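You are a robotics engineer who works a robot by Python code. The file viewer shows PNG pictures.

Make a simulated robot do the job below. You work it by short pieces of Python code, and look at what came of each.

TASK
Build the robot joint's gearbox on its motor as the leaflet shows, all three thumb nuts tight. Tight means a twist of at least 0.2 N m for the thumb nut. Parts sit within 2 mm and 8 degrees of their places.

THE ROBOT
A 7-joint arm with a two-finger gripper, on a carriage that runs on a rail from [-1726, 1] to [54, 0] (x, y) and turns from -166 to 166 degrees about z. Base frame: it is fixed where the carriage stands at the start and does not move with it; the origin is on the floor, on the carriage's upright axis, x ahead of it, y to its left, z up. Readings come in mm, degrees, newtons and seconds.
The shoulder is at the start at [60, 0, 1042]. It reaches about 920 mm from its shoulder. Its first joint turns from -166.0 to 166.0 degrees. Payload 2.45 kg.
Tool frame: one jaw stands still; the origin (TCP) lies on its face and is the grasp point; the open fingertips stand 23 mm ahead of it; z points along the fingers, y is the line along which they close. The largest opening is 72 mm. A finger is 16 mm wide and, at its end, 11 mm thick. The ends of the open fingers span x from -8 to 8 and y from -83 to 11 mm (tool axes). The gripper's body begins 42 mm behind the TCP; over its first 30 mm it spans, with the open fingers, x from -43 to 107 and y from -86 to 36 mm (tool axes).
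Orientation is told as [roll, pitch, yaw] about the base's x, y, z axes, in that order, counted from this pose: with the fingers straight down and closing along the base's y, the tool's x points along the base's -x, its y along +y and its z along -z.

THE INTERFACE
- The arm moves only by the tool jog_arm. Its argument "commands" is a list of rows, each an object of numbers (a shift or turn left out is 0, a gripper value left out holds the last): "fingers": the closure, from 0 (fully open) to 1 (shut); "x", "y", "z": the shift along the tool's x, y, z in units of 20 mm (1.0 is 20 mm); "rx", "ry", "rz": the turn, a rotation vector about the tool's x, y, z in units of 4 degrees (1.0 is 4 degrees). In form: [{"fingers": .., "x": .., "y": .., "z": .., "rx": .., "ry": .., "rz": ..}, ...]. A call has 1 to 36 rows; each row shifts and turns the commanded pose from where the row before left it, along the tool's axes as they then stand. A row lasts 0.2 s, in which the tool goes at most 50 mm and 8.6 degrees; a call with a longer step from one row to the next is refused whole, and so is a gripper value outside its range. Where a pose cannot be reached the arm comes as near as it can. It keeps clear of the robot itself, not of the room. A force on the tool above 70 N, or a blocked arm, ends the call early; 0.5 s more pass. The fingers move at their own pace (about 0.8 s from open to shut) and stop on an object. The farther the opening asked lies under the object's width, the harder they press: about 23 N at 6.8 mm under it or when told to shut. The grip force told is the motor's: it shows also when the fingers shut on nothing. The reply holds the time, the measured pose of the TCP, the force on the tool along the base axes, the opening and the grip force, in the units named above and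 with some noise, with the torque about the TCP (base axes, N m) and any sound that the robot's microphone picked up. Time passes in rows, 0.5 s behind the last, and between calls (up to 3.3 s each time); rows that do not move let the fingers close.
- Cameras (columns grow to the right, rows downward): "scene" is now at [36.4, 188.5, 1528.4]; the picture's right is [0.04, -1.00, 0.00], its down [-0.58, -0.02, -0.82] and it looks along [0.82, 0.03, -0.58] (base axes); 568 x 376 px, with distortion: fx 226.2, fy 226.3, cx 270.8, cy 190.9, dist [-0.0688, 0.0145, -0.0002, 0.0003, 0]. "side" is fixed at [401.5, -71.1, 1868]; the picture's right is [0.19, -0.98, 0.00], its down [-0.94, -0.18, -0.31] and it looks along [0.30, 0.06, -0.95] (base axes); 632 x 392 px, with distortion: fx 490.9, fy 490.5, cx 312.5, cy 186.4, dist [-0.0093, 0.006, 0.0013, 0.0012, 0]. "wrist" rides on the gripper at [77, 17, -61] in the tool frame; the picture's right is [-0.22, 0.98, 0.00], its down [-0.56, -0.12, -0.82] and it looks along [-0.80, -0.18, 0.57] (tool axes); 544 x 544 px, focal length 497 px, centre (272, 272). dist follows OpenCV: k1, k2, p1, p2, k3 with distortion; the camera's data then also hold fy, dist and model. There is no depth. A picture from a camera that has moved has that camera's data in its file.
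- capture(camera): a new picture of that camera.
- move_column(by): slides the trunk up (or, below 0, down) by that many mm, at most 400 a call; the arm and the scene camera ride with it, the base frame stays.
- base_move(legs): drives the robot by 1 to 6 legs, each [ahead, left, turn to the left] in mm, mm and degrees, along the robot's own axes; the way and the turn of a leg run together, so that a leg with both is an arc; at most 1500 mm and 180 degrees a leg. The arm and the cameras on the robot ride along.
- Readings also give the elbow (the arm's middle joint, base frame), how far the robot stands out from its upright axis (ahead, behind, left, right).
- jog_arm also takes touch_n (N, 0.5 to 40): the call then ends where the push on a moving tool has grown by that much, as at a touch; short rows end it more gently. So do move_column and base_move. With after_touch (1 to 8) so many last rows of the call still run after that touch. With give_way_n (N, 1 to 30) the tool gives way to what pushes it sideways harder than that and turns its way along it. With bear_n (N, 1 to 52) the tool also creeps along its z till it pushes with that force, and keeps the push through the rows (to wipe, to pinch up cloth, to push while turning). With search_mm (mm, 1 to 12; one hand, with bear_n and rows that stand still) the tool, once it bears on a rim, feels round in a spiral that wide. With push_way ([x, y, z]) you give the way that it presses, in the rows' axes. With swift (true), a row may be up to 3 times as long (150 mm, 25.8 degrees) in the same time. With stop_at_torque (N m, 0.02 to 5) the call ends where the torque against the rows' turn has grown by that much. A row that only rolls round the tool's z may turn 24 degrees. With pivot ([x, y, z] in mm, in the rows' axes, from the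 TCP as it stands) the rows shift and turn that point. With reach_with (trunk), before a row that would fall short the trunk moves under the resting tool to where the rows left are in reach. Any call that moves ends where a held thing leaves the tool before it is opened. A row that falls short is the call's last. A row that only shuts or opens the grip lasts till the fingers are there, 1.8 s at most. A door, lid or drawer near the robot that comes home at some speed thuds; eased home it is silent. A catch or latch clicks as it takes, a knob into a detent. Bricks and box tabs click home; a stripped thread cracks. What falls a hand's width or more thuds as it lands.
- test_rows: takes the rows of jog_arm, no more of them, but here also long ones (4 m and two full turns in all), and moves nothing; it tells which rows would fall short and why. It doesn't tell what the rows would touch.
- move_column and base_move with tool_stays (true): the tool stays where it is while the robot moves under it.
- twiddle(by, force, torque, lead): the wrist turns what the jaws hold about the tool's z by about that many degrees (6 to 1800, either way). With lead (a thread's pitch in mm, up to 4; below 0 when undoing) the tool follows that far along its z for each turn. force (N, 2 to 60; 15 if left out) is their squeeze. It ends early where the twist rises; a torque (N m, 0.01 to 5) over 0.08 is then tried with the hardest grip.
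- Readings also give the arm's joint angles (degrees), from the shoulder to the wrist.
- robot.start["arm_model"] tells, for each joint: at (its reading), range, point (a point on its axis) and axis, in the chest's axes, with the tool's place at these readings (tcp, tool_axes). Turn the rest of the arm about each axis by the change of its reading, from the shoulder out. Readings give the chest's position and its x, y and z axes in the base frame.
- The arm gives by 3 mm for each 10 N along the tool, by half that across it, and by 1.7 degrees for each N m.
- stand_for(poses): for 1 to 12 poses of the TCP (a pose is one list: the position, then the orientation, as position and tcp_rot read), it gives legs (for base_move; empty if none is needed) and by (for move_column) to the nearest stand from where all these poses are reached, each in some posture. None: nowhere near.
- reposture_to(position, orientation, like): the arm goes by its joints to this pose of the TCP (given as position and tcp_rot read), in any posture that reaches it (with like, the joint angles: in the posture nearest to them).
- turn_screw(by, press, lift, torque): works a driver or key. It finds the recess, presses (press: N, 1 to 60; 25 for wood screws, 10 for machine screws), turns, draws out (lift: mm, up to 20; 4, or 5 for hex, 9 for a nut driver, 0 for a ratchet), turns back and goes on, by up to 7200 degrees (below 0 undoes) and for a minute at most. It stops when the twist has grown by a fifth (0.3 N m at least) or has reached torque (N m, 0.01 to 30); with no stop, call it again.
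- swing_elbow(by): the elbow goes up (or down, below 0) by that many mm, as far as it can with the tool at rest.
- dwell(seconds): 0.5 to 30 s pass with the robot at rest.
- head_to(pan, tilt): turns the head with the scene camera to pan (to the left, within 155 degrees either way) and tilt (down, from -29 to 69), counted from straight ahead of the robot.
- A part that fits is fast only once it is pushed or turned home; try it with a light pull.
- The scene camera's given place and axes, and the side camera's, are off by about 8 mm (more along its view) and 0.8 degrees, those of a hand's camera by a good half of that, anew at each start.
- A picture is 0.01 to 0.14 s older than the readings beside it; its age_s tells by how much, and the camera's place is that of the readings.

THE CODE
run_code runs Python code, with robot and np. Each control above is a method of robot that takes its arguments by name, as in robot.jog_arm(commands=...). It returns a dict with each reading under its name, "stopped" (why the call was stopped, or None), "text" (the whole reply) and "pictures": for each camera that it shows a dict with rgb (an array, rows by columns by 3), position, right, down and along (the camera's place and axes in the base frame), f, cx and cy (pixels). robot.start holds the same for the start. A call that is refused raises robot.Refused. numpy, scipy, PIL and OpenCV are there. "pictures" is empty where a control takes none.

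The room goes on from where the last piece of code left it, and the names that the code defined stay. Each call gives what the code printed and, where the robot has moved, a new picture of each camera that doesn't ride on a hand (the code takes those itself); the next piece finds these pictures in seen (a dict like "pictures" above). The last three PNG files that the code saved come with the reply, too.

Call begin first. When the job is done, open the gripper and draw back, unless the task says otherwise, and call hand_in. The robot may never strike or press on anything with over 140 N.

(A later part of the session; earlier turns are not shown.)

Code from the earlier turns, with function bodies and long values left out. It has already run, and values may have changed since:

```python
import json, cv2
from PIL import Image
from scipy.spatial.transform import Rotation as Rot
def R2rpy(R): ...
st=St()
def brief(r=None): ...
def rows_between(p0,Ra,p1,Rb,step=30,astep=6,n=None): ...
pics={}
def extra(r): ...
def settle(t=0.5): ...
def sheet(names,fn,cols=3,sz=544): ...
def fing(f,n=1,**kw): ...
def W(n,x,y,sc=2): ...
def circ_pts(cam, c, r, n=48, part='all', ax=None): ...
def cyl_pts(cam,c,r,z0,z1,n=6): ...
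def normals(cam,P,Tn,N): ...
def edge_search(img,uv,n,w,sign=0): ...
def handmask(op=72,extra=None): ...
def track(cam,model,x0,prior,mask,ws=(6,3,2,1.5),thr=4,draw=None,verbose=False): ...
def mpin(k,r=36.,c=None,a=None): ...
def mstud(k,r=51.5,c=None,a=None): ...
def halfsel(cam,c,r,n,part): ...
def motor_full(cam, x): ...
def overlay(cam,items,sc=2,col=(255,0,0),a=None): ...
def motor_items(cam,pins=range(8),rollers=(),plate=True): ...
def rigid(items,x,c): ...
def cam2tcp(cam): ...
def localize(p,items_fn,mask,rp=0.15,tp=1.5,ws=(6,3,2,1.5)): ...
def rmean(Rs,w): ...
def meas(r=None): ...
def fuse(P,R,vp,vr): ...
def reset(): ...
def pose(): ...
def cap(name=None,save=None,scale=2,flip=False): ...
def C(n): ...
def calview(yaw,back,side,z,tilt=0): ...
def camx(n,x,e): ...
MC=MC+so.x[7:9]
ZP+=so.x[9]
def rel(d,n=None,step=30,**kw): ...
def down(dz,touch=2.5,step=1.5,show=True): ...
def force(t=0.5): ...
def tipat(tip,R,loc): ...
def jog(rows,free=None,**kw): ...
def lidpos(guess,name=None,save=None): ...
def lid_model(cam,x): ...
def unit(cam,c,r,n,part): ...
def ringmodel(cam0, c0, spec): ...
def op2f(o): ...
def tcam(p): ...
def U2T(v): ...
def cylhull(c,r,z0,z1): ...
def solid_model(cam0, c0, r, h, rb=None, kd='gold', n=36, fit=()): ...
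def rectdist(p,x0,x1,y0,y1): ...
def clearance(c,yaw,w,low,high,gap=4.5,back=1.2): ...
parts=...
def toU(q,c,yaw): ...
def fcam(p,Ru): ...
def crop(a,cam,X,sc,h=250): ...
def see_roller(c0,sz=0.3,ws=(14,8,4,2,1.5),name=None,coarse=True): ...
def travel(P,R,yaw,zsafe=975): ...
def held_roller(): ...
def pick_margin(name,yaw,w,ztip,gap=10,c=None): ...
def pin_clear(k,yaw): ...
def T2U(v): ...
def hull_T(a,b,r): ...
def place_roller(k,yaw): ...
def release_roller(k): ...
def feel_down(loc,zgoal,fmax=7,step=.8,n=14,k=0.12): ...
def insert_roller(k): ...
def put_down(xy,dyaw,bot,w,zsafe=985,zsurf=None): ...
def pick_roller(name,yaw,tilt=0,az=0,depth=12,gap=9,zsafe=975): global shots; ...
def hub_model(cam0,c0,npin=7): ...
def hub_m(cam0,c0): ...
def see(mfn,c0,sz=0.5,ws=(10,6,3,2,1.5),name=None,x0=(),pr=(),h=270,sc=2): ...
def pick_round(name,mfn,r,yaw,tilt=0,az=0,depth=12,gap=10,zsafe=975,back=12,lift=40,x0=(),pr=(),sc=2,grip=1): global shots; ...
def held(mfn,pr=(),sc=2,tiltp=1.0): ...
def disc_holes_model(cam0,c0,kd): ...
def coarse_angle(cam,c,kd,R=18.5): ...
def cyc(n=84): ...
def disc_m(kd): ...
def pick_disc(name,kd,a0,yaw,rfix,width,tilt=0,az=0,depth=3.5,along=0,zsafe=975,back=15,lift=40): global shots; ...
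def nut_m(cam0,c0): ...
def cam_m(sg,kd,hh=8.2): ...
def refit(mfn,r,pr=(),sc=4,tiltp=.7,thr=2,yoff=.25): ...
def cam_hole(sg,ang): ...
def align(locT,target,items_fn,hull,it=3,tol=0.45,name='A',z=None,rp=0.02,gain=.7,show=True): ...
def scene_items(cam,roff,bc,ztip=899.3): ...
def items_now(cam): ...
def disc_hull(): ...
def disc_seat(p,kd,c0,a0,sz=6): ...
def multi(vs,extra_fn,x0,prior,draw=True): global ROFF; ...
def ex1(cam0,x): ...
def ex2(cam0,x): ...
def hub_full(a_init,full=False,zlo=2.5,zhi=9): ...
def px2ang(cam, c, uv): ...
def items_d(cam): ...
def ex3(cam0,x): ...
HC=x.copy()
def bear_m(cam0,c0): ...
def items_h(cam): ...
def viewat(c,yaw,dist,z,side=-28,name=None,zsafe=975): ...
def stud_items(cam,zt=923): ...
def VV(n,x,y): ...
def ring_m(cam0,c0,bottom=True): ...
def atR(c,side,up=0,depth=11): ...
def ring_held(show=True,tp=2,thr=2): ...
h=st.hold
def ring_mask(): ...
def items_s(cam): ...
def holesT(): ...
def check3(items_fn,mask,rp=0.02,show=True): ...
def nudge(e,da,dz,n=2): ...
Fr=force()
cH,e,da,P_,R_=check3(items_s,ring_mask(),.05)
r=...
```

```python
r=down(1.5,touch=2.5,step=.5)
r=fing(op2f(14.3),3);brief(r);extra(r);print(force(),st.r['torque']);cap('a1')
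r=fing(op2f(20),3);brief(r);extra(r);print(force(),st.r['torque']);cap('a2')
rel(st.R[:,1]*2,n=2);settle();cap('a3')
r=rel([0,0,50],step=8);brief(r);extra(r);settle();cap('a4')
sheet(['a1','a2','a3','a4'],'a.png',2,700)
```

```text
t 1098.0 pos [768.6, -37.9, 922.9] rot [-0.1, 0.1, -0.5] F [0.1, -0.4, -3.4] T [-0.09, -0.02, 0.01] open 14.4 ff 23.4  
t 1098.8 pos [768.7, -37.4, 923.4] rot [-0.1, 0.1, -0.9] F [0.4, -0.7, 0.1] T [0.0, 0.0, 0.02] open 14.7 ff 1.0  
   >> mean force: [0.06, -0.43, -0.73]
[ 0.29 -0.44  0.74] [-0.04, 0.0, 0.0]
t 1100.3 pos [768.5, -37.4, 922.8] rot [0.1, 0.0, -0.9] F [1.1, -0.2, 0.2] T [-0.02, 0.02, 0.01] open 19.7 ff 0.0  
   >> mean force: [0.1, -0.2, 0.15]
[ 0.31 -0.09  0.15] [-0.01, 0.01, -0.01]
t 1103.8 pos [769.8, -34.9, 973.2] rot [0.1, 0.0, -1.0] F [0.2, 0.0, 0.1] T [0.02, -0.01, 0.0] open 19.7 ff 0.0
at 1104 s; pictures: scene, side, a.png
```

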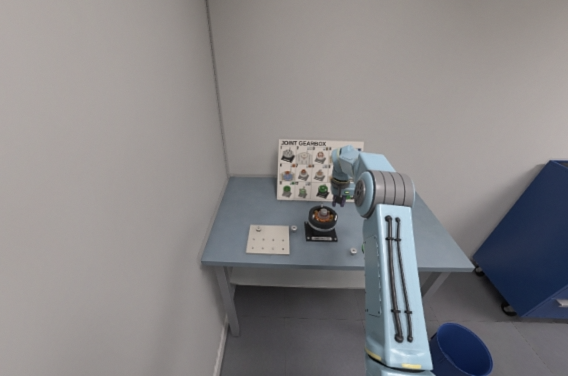

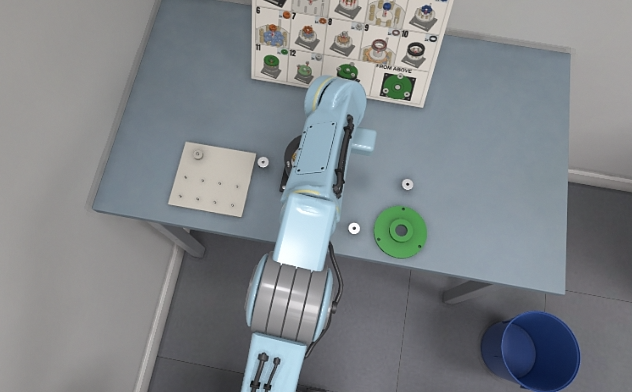

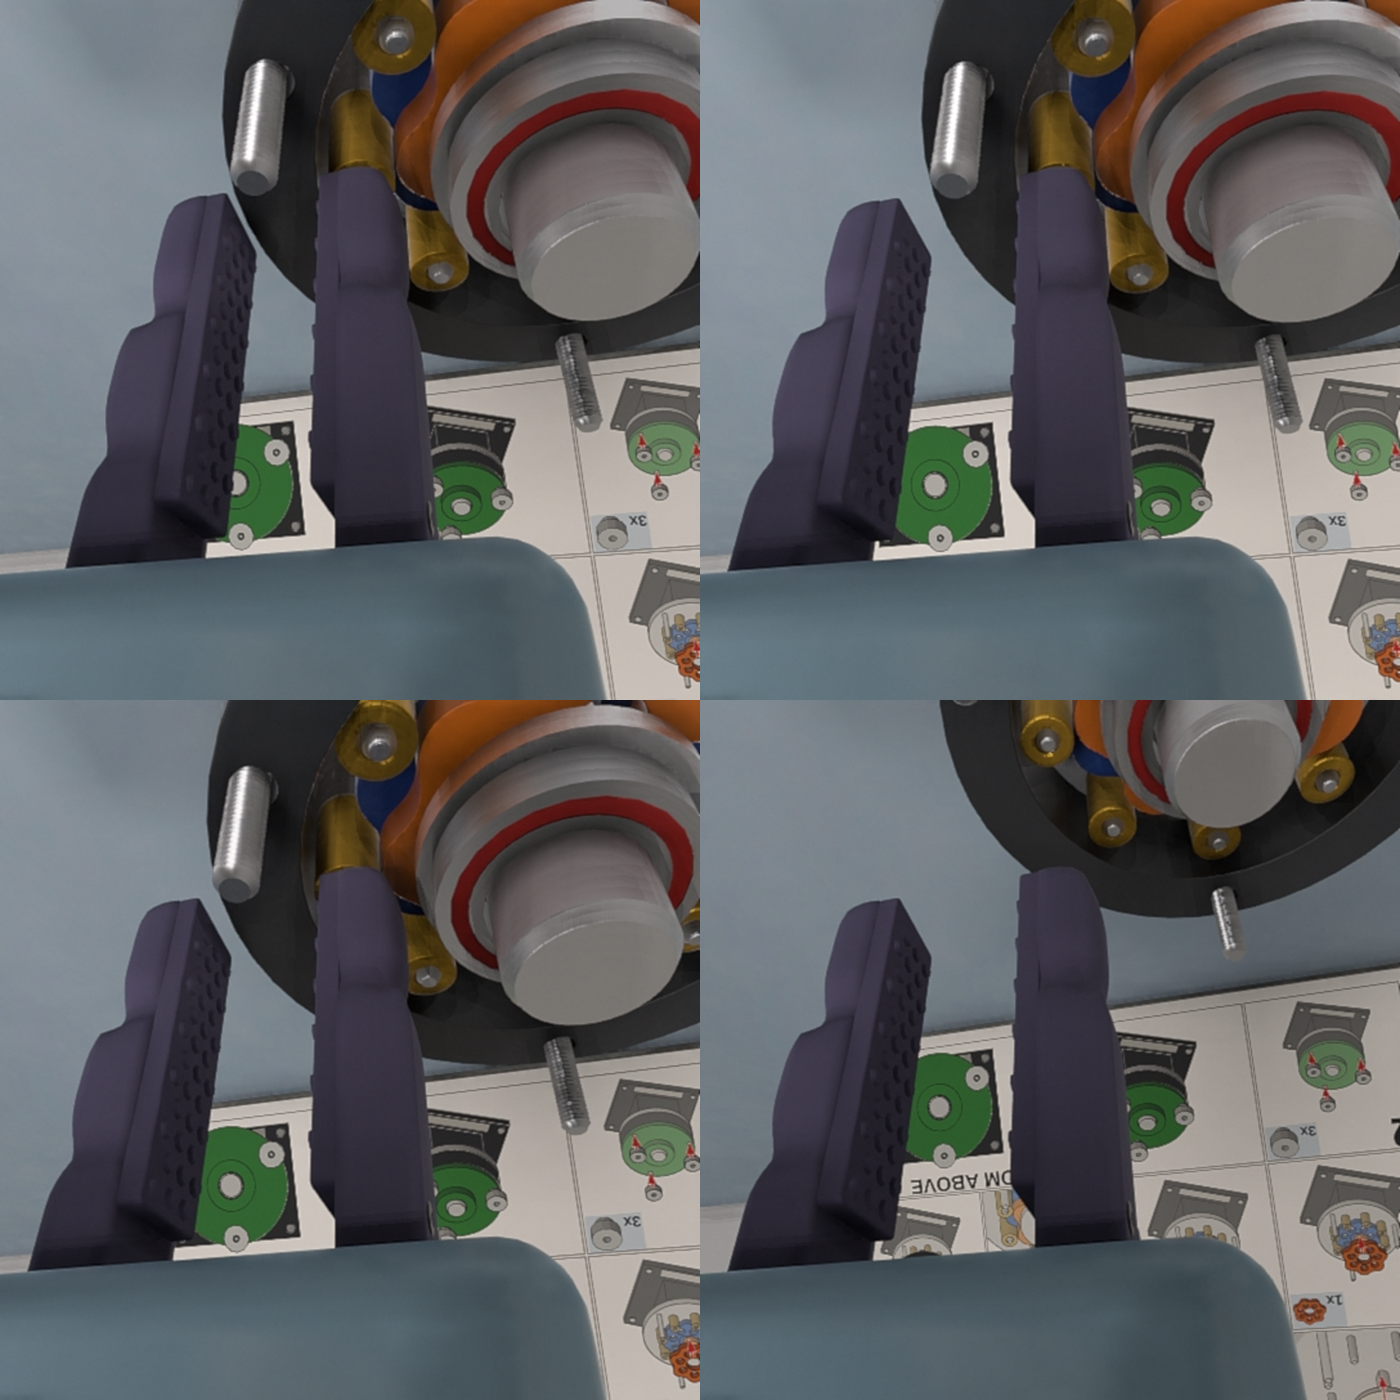

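```python
fing(0,1)
viewat(MC,-5,50,968,-25,'V7',zsafe=970)
viewat(MC,-65,50,968,-25,'V8',zsafe=968)
viewat(MC,55,50,968,-25,'V9',zsafe=968)
RZ=901.25
def stud_it(cam,z0=RZ+2):
    out=[]
    for k in range(3):
        out.append((*cyl_pts(cam,mstud(k),2.9,z0,920.5,8),'gray',0))
        out.append((*circ_pts(cam,[*mstud(k),923],2.05,12),'gray',0))
    return out
def items_r(cam,RCx=None):
    c=np.array([*MC,RZ]) if RCx is None else RCx
    return [(*circ_pts(cam,c,57.5,140),'gray',0),(*circ_pts(cam,[*MC,ZP],57.5,140,'near'),'gray',1)]+stud_it(cam)
ims=[]
for n in ['V7','V8','V9']:
    c2,x,info=localize(pics[n],items_r,handmask(),rp=0.03);print(x,info['inl'],info['n'])
    def m(cam,x):
        return [(*circ_pts(cam,[0,0,0],1,36)[:0],np.array([x[0],x[1],925.1])+u36*x[2],t36,u36,'gray',0),(np.array([x[3],x[4],909.2])+u36*x[5],t36,u36,'red',-1)]
    t36,u36=unit(c2,[0,0,0],1,36,'all')
    x,info=track(c2,m,[*HC[:2],11,*HC[:2],17.7],[1,1,.5,1,1,.5],handmask(),ws=(4,3,2,1.5));print('  stem/bearing',x,info['inl'],info['n'])
    ims.append(overlay(c2,items_r(c2)+m(c2,x))[0:900,94:994])
sheet(ims[:2],'a.png',2,900);sheet(ims[2:],'b.png',1,900)
```

```text
[-0.36 -0.2   0.25 -0.01 -0.01  1.04] 153 169
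  stem/bearing [768.68   4.02  11.18 768.39   3.48  17.8 ] 38 39
[ 0.42  1.57  1.36 -0.   -0.   -0.05] 184 191
  stem/bearing [768.88   4.32  11.08 768.87   3.73  17.81] 40 40
[ 0.15  0.74  0.42  0.17  0.   -0.  ] 176 195
  stem/bearing [769.09   3.82  10.77 768.47   3.29  17.87] 34 34
at 1116 s; pictures: scene, side, a.png, b.png
```

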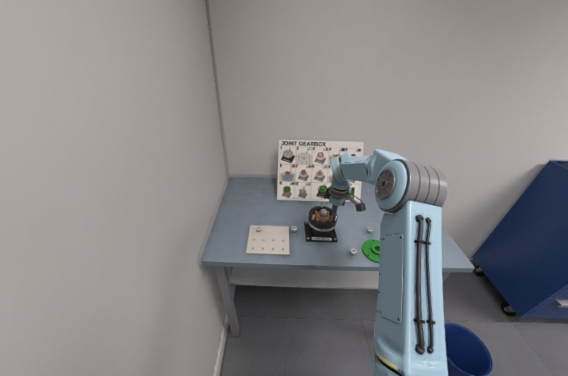

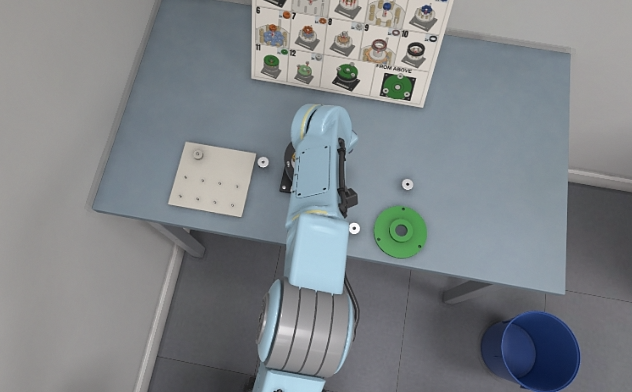

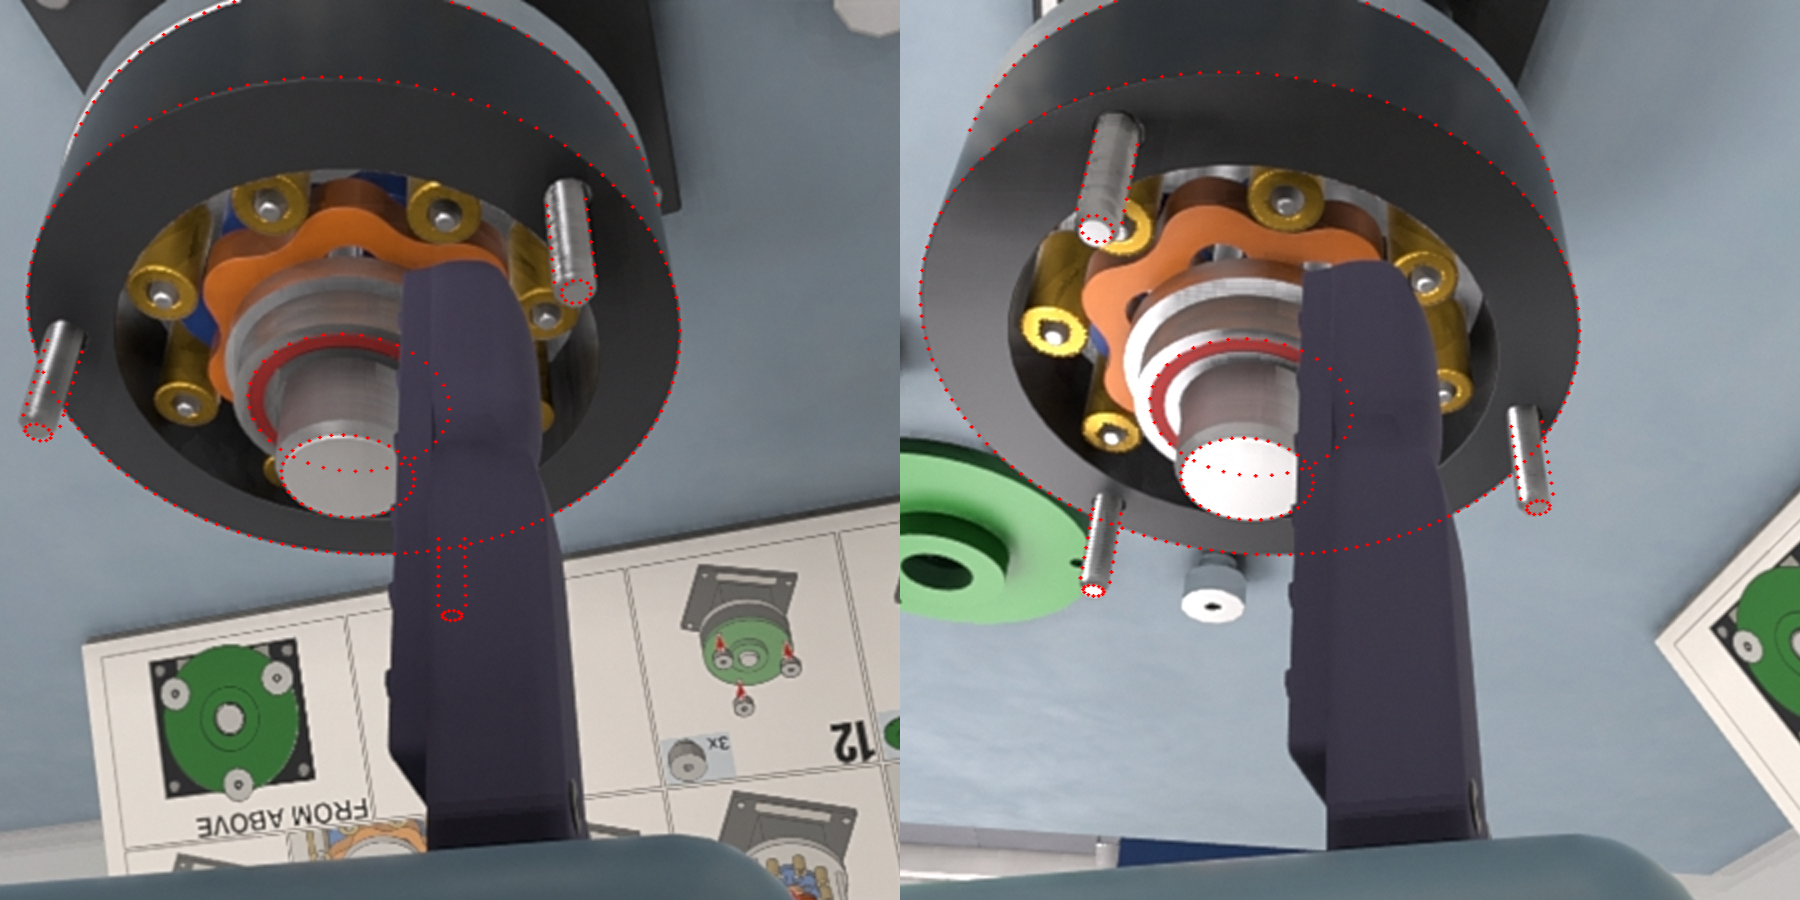

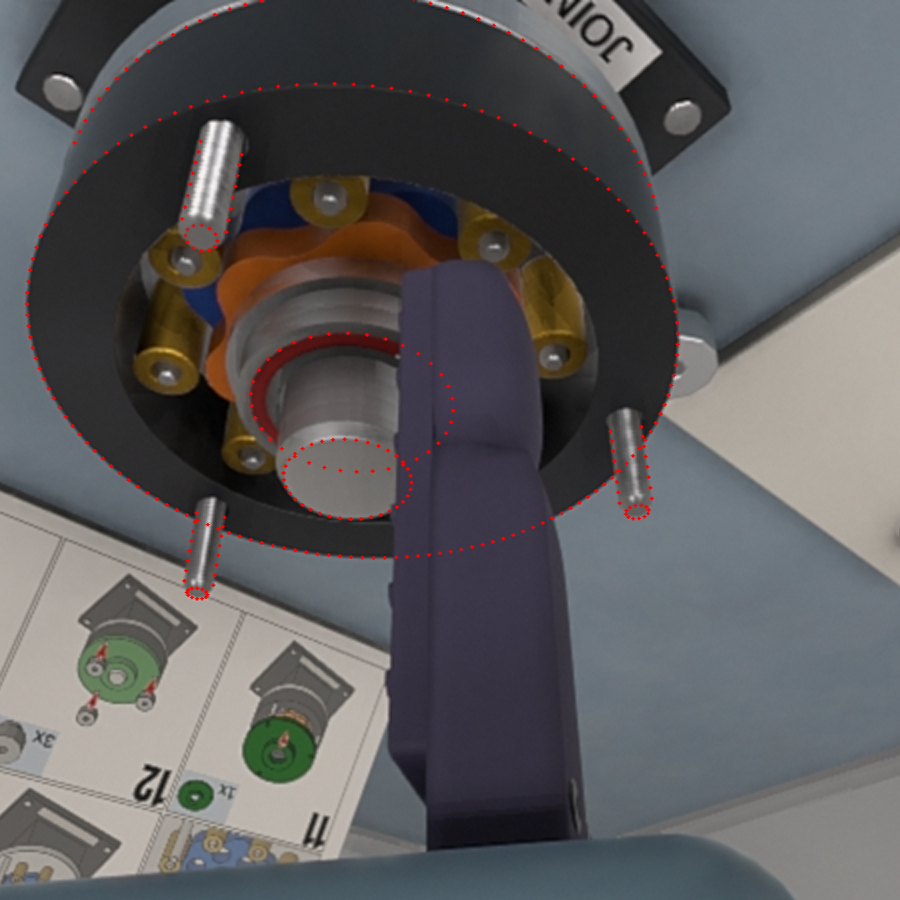

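```python
res_=[]
for n in ['V7','V8','V9']:
    cam=C(n);cc=cam2tcp(cam)[0]
    base=stud_it(cam);t140,u140=unit(cam,MC.tolist()+[0],1,140,'all');t36,u36=unit(cam,[0,0,0],1,36,'all')
    def m(cam,x):
        its=base+[(np.array([x[6],x[7],RZ])+u140*57.5,t140,u140,'gray',0),(np.array([x[6],x[7],RZ])+u140*43.42,t140,u140,'gray',0),
                  (np.array([x[8],x[9],925.1])+u36*11.05,t36,u36,'gray',0),(np.array([x[10],x[11],909.2])+u36*17.8,t36,u36,'red',-1)]
        return rigid(its,x[:6],cc)
    x,info=track(cam,m,[0]*6+[*MC,768.9,4.4,768.6,3.9],[1.5]*3+[.15]*3+[1]*6,handmask(),ws=(6,3,2,1.5),thr=2);print(x[:6],x[6:],info['inl'],info['n']);res_.append(x[6:])
print(np.mean(res_,0))
viewat([669,-209],-5,45,880,-25,'Ld1',zsafe=975)
cam=C('Ld1');x,info=track(cam,lid_model,[669,-209,820,808.5,25,13.3,0,3.4],[3,3,1,.3,.5,.5,3,.3],handmask(),ws=(12,8,5,3,2,1.5));print(x,info['inl'],info['n'])
Image.fromarray(overlay(cam,lid_model(cam,x))).save('a.png');xl=x
```

```text
[ 0.18  0.05  0.35 -0.09  0.08  0.2 ] [769.22   5.41 768.51   4.43 768.31   4.04] 292 304
[ 0.32  0.68  1.26  0.01  0.08 -0.06] [769.45   5.66 769.02   5.04 769.04   4.5 ] 307 336
[ 0.37 -1.39  0.65 -0.03  0.02 -0.1 ] [768.88   7.3  768.43   6.27 768.08   5.55] 242 277
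[769.18   6.12 768.66   5.25 768.48   4.69]
[ 670.1  -209.24  820.41  809.18   24.94   13.27    0.26    3.35] 146 150
at 1121 s; pictures: scene, side, a.png
```

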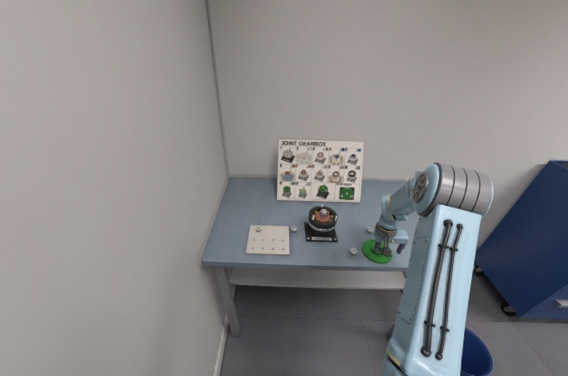

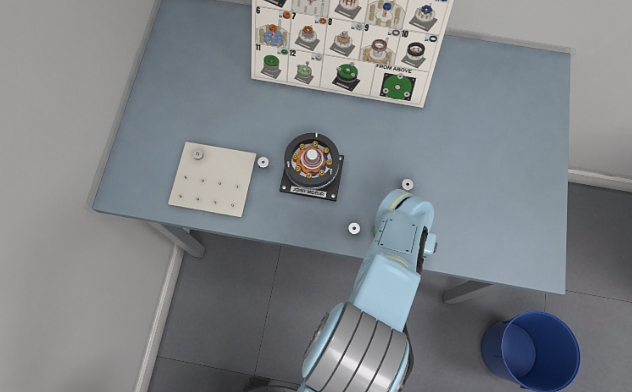

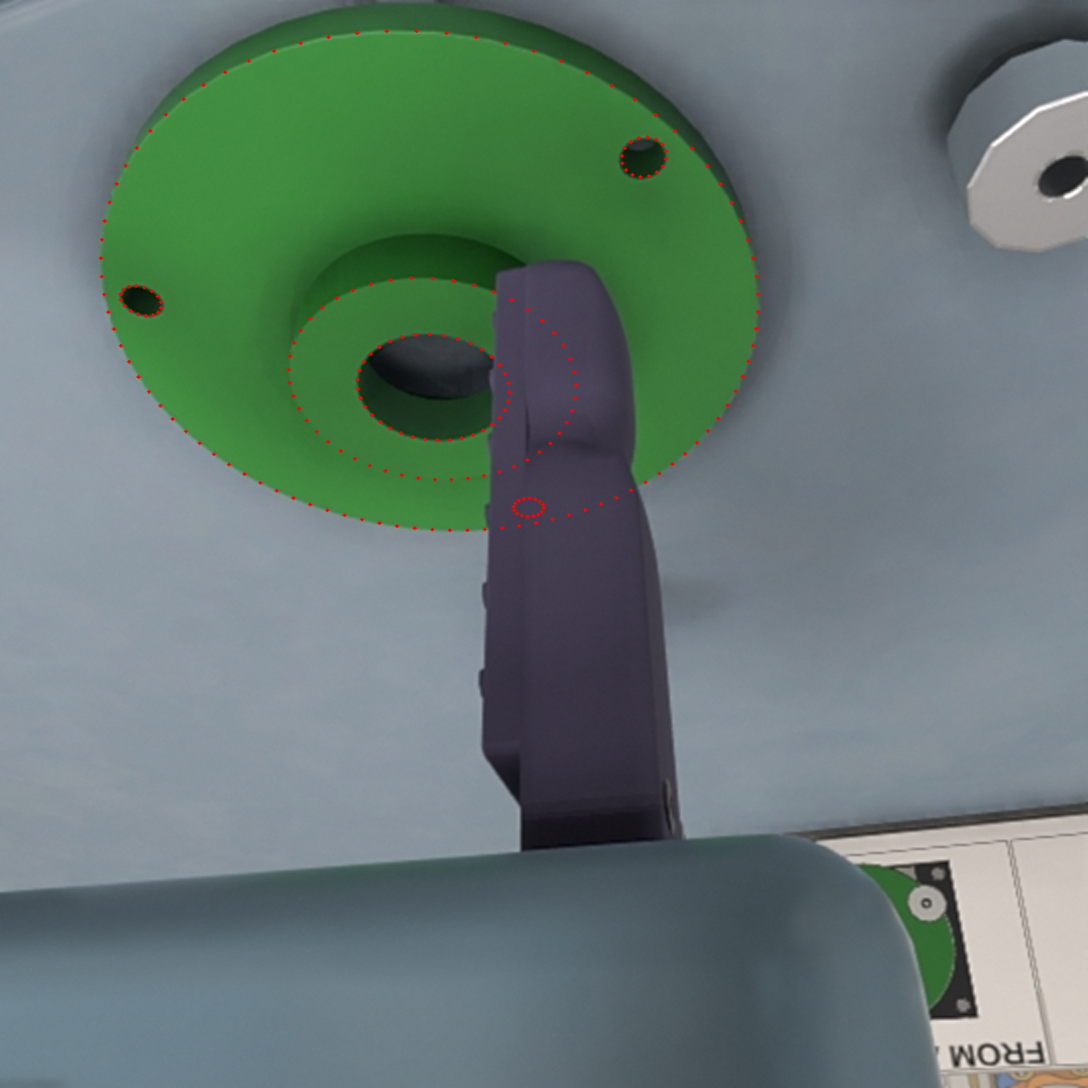

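```python
def lid_m(cam0,c0):
    tb,db=unit(cam0,c0,1,48,'all');th_,dh=unit(cam0,c0,1,36,'all');tf,df=unit(cam0,c0,1,120,'all');ts,ds=unit(cam0,c0,1,16,'all')
    def m(cam,x):
        c=np.array(x[:3]);f=c-[0,0,11.2]
        out=[(c+db*24.95,tb,db,'rgb',0),(c+dh*13.27,th_,dh,'rgb',0),(f+df*57.5,tf,df,'green',-1)]
        for k in range(3): out.append((np.array([*mstud(k,51.5,c[:2],x[3]),f[2]])+ds*3.35,ts,ds,'green',1))
        return out
    return m
parts['lid']=([670.1,-209.2],58,820.3)
x=pick_round('lid',lid_m,25,0,depth=9,gap=10,zsafe=870,back=12,lift=40,x0=[0.26],pr=[1])
print(st.hold)
```

```text
seen [ 670.01 -209.25  819.87    0.3 ] 137 / 143 in tool [-11.89 -32.01  38.48]
  seen [ 670.33 -209.33  820.38    0.32] 128 / 130 in tool [ -0.27 -28.65  12.61]
t 1128.7 pos [670.8, -184.5, 833.2] rot [0.0, 0.1, -0.1] F [-0.3, -0.7, 0.4] T [0.11, 0.01, -0.02] open 49.2 ff 22.8  
  weight [ 0.03  0.51 -2.47]
  held [ 0.2   0.33  0.41  0.03 -0.12  0.17] 118 / 121 top [ -0.24 -24.67  12.69] bottom [ -0.24 -24.71  31.67] open 49.2
{'Ru': array([[-1.,  0., -0.],
       [ 0.,  1.,  0.],
       [ 0.,  0., -1.]]), 'yaw': 0, 'top': array([  0.03, -25.  , -13.1 ]), 'x': array([0.17]), 'height': np.float64(18.97557998872719), 'topT': array([ -0.24, -24.67,  12.69]), 'bot': array([ -0.24, -24.71,  31.67]), 'Rr': array([[ 1., -0.,  0.],
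       [-0.,  1.,  0.],
       [-0., -0.,  1.]])}
at 1131 s; pictures: scene, side, a.png
```

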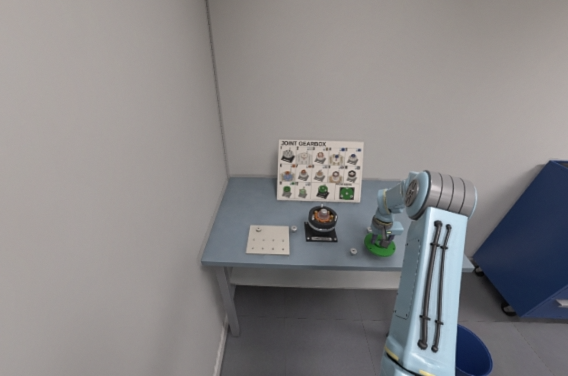

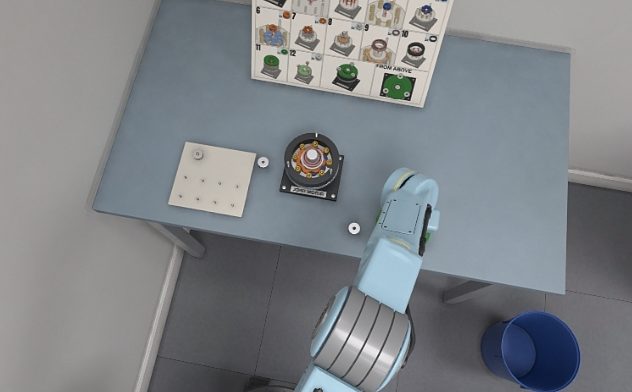

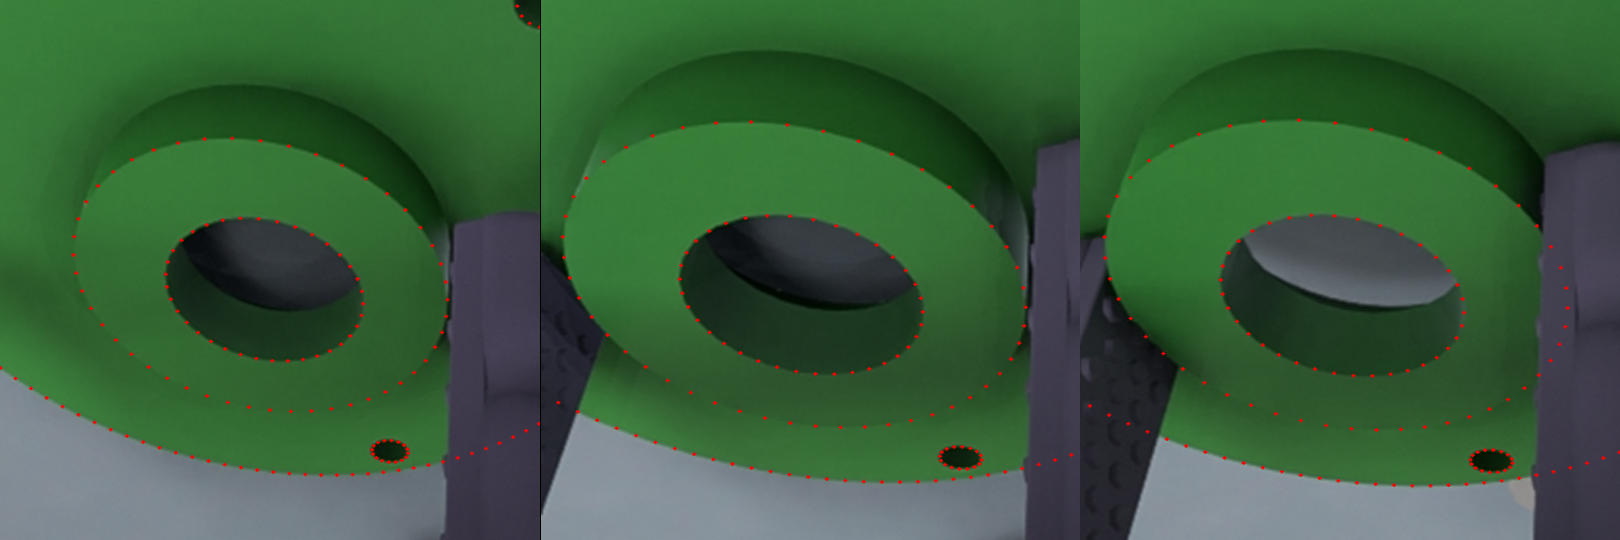

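```python
h=st.hold
RPl=Rot.from_euler('z',-h['x'][0],degrees=True).as_matrix()@h['Ru']
travel(np.array([MC[0]-15,MC[1]-60,933])-RPl@h['bot'],RPl,-h['x'][0],zsafe=980)
RCs=np.array([769.3,5.35,RZ])
def lid_mask():
    t=st.hold['topT'];P=[[t[0]+57.8*np.cos(a),t[1]+57.8*np.sin(a),t[2]+z] for a in np.linspace(0,2*np.pi,60) for z in(11,19)]
    return handmask(st.r['opening'],P)
def items_l(cam):
    return [(*circ_pts(cam,RCs,57.5,140),'gray',0),(*circ_pts(cam,RCs,43.42,100),'gray',0)]+stud_it(cam)+[(*circ_pts(cam,[768.8,4.6,925.1],11.05,36),'gray',0)]
for rp in(0.02,.1): cH,e,da,P_,R_=check3(items_l,lid_mask(),rp)
```

```text
centre [754.98 -54.74 932.99] err [14.26 29.83] dyaw 16.50 z [933.11 932.74 933.11] [np.int64(0), np.int64(2), np.int64(2)] rpy [-0.12 -0.16 -0.13] corr [-0.56 -0.42  0.65  0.01  0.   -0.  ] 62 / 66
  centre [753.58 -54.34 934.14] err [15.66 29.43] dyaw 16.65 z [934.51 933.37 934.55] [np.int64(0), np.int64(2), np.int64(2)] rpy [-0.63 -0.43 -0.43] corr [ 0.86 -1.1  -0.3   0.53  0.27  0.3 ] 68 / 69
at 1136 s; pictures: scene, side, b.png
```

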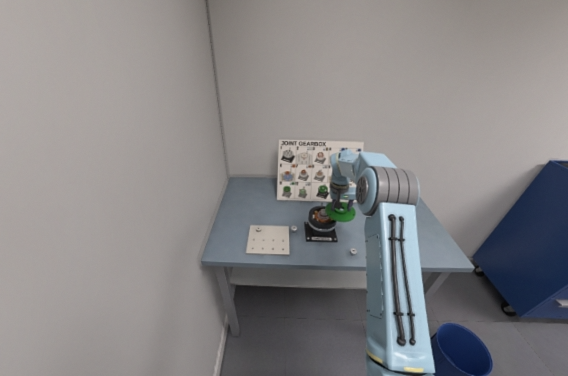

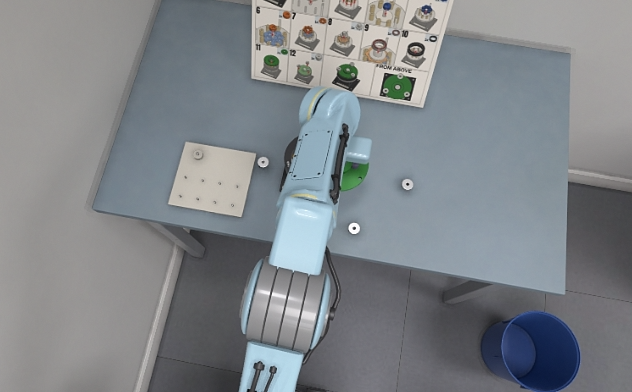

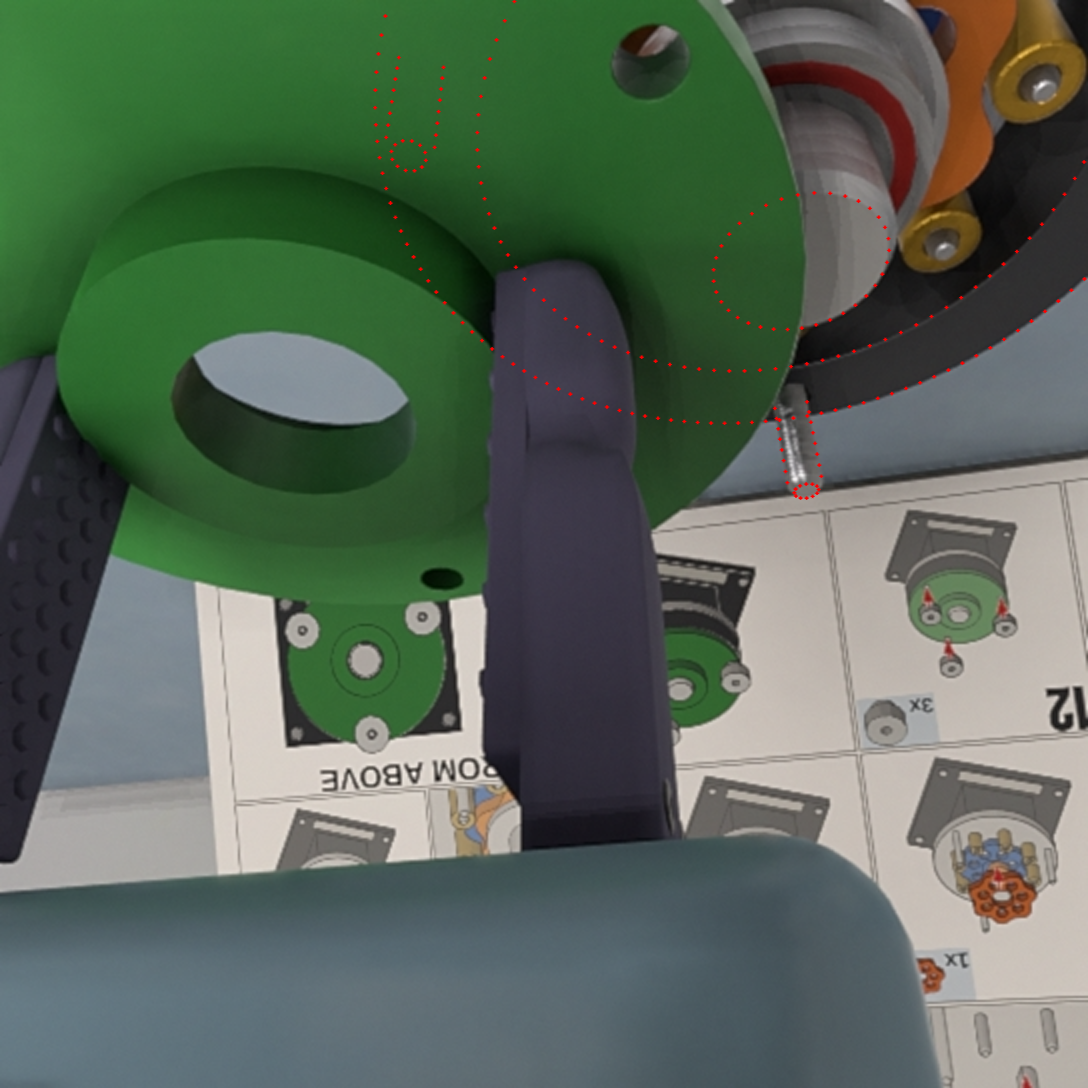

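```python
cH,e,da,P_,R_=check3(items_l,lid_mask(),0.02)
rel([MC[0]-cH[0],MC[1]-cH[1],0],step=10,free=True);brief()
rel([0,0,925-cH[2]],n=4,free=True);settle();brief()
p=cap('A');cam=C(p)
print(meas()[0]+st.R@h['bot'],st.P+st.R@h['bot'])
Image.fromarray(overlay(cam,items_l(cam)+[(*circ_pts(cam,[*mstud(1),923],2.05,12),'gray',0)])).save('b.png')
Image.fromarray(crop(overlay(cam,[(*circ_pts(cam,[*mstud(1),923],2.05,12),'gray',0)],8),cam,[*mstud(1),923],8,300)).save('a.png')
```

```text
centre [755.26 -54.77 932.74] err [13.98 29.86] dyaw 16.50 z [932.86 932.49 932.86] [np.int64(0), np.int64(2), np.int64(2)] rpy [-0.11 -0.15 -0.13] corr [-0.84 -0.39  0.87  0.01  0.   -0.  ] 62 / 65
t 1138.2 pos [767.6, 29.5, 966.1] rot [-0.3, -0.4, -0.1] F [-0.5, 0.4, -2.4] T [0.07, -0.01, 0.0] open 49.2 ff 22.9  
t 1139.9 pos [767.8, 28.5, 957.3] rot [-0.2, -0.4, -0.1] F [-0.8, 0.0, -2.1] T [0.08, 0.0, 0.0] open 49.2 ff 22.8  
[767.55   4.08 925.56] [768.16   4.3  925.41]
at 1140 s; pictures: scene, side, b.png, a.png
```

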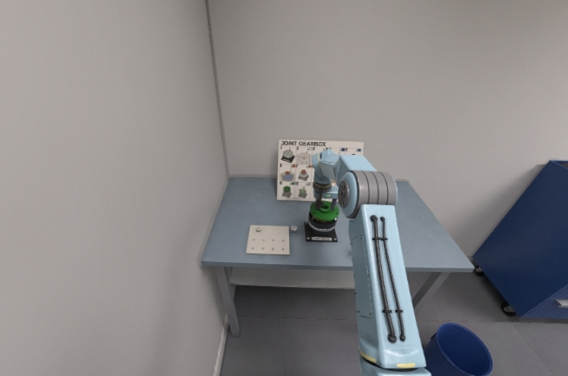

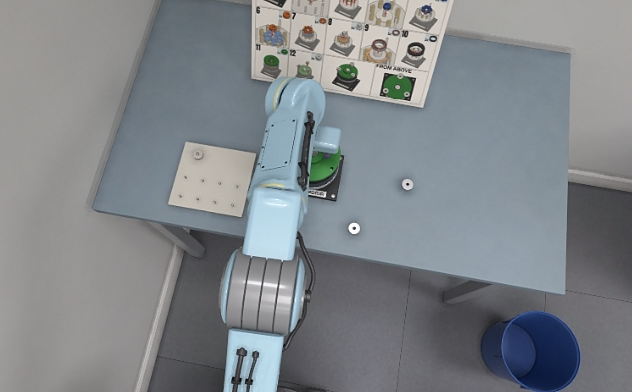

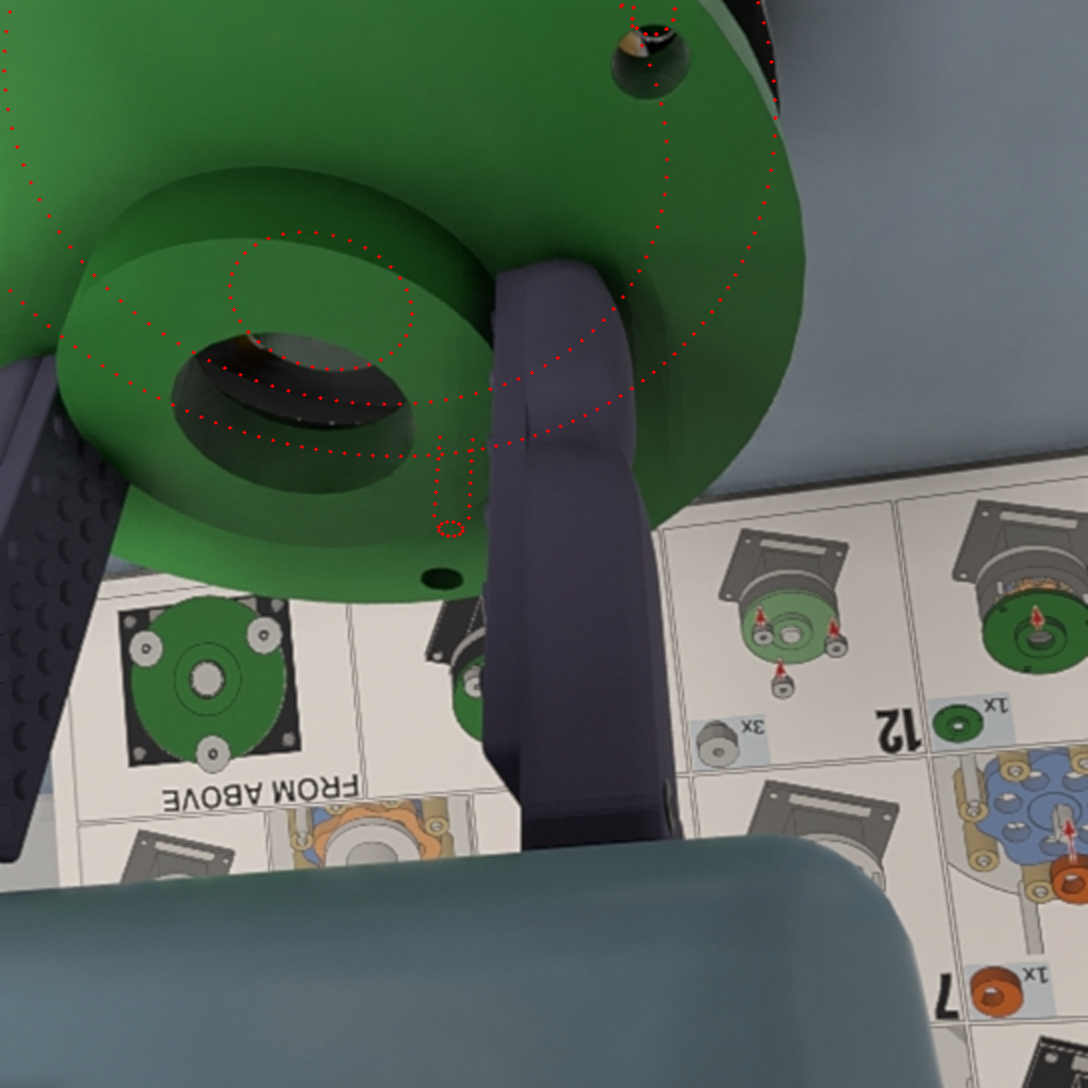

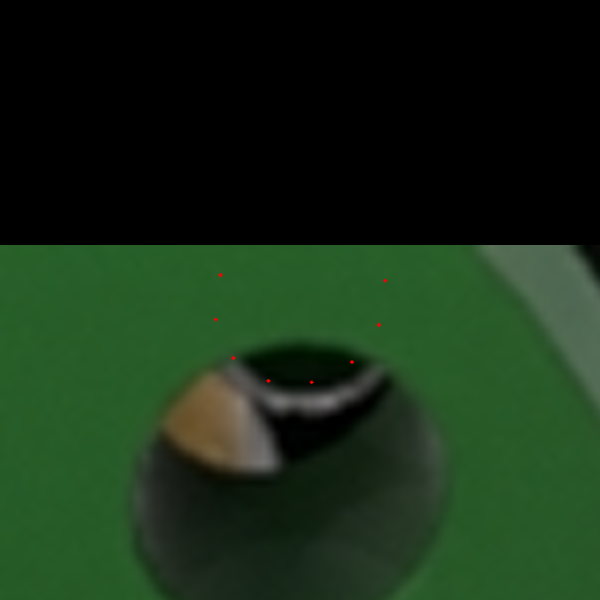

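```python
print(R2rpy(st.R),R2rpy(meas()[1]))
rel([1.1,0.55,0],n=2,free=True);settle();brief()
def lidview():
    p=cap('A');cam=fcam(p,st.hold['Ru']);h=st.hold
    H=holesT()@h['Ru'].T
    # where the stud tip would show if it stood under the hole at gaps of 1, 2, 3 mm
    a=cv2.resize(cam['rgb'],None,fx=8,fy=8,interpolation=cv2.INTER_CUBIC)
    for g,col in((1,(255,0,0)),(3,(0,255,255))): a=overlay(cam,[(*circ_pts(cam,H[1]-[0,0,g],2.05,24),'gray',0)],8,col,a)
    a=overlay(cam,[(*circ_pts(cam,H[1],3.35,36),'gray',0)],8,(255,255,0),a)
    b=crop(a,cam,H[1]+[0,0,3],8,250)
    c=h['Ru']@h['bot'];a=cv2.resize(cam['rgb'],None,fx=4,fy=4,interpolation=cv2.INTER_CUBIC)
    for g,col in((1,(255,0,0)),(3,(0,255,255))): a=overlay(cam,[(*circ_pts(cam,c+[-.45,-.2,2.1-g],11.05,72),'gray',0)],4,col,a)
    sheet([b,crop(a,cam,c+[0,0,12],4,250)],'a.png',2,800)
lidview();print(meas()[0]+st.R@h['bot'],st.P+st.R@h['bot'])
```

```text
[-0.07 -0.12 -0.16] [-0.25 -0.35 -0.09]
t 1140.8 pos [768.1, 28.9, 958.0] rot [-0.2, -0.4, -0.1] F [0.6, -0.2, -3.4] T [0.01, 0.02, 0.02] open 49.2 ff 22.1  
[768.4    4.81 926.13] [769.26   4.85 925.41]
at 1141 s; pictures: scene, side, a.png
```

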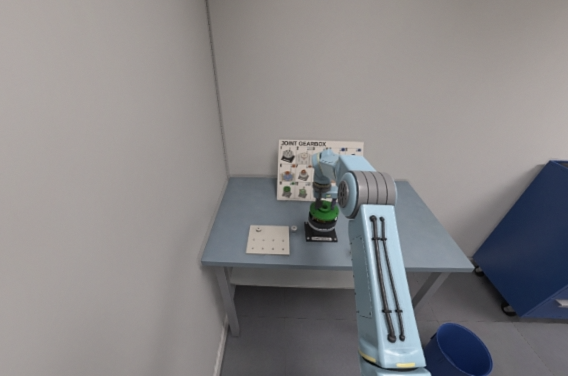

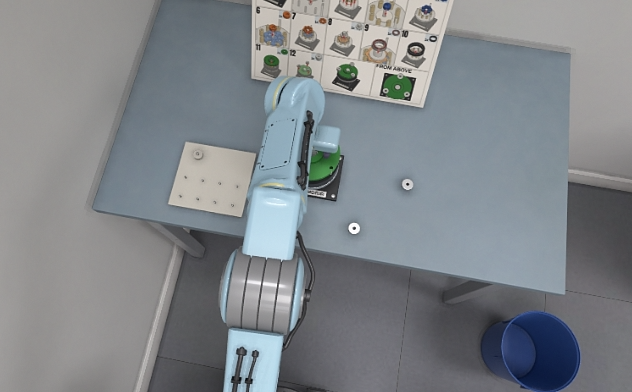

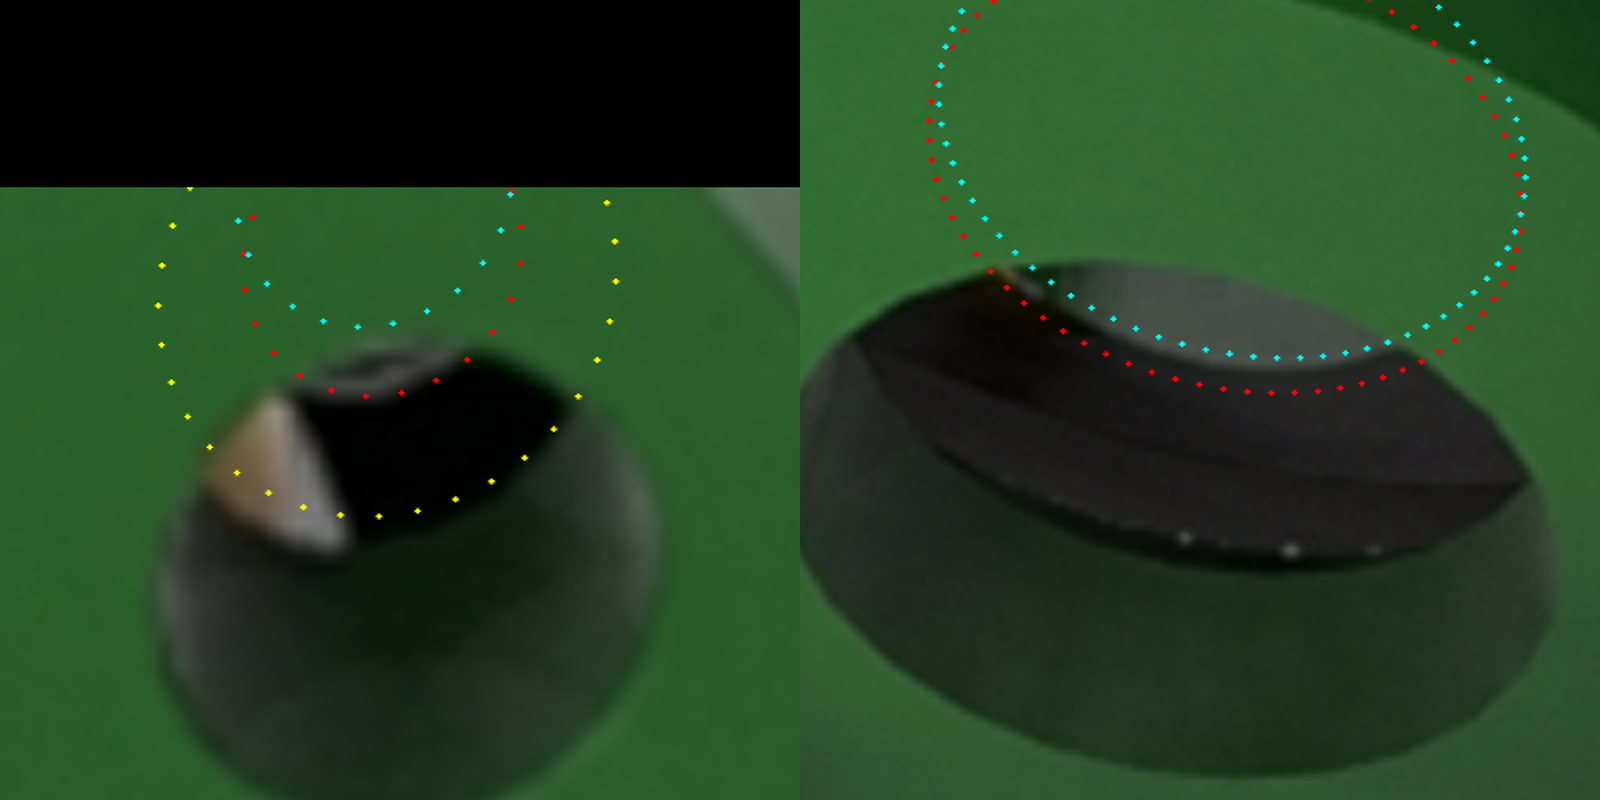

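```python
rel([0.5,0,-1],n=1,free=True);Fr=force();print(Fr,st.r['torque']);lidview()
r=down(7,touch=2.5,step=.7);print(force(),st.r['torque'],st.P+st.R@h['bot'])
cap('a','b.png',1.6)
```

```text
[-0.5   0.29 -2.39] [0.05, -0.03, 0.0]
t 1143.4 pos [770.5, 30.1, 954.0] rot [-0.2, -0.4, -0.1] F [0.5, 0.4, -2.2] T [0.03, 0.01, 0.02] open 49.2 ff 22.7 STOP stopped in row 6: the force on the tool changed by as much as was asked; the commanded pose now lies on the row's line, as far along as the tool got
   >> stopped in row 6: the force on the tool changed by as much as was asked; the commanded pose now lies on the row's line, as far along as the tool got
[-0.06 -0.25 -2.54] [0.07, -0.01, -0.01] [770.12   5.44 922.43]
at 1144 s; pictures: scene, side, a.png, b.png
```

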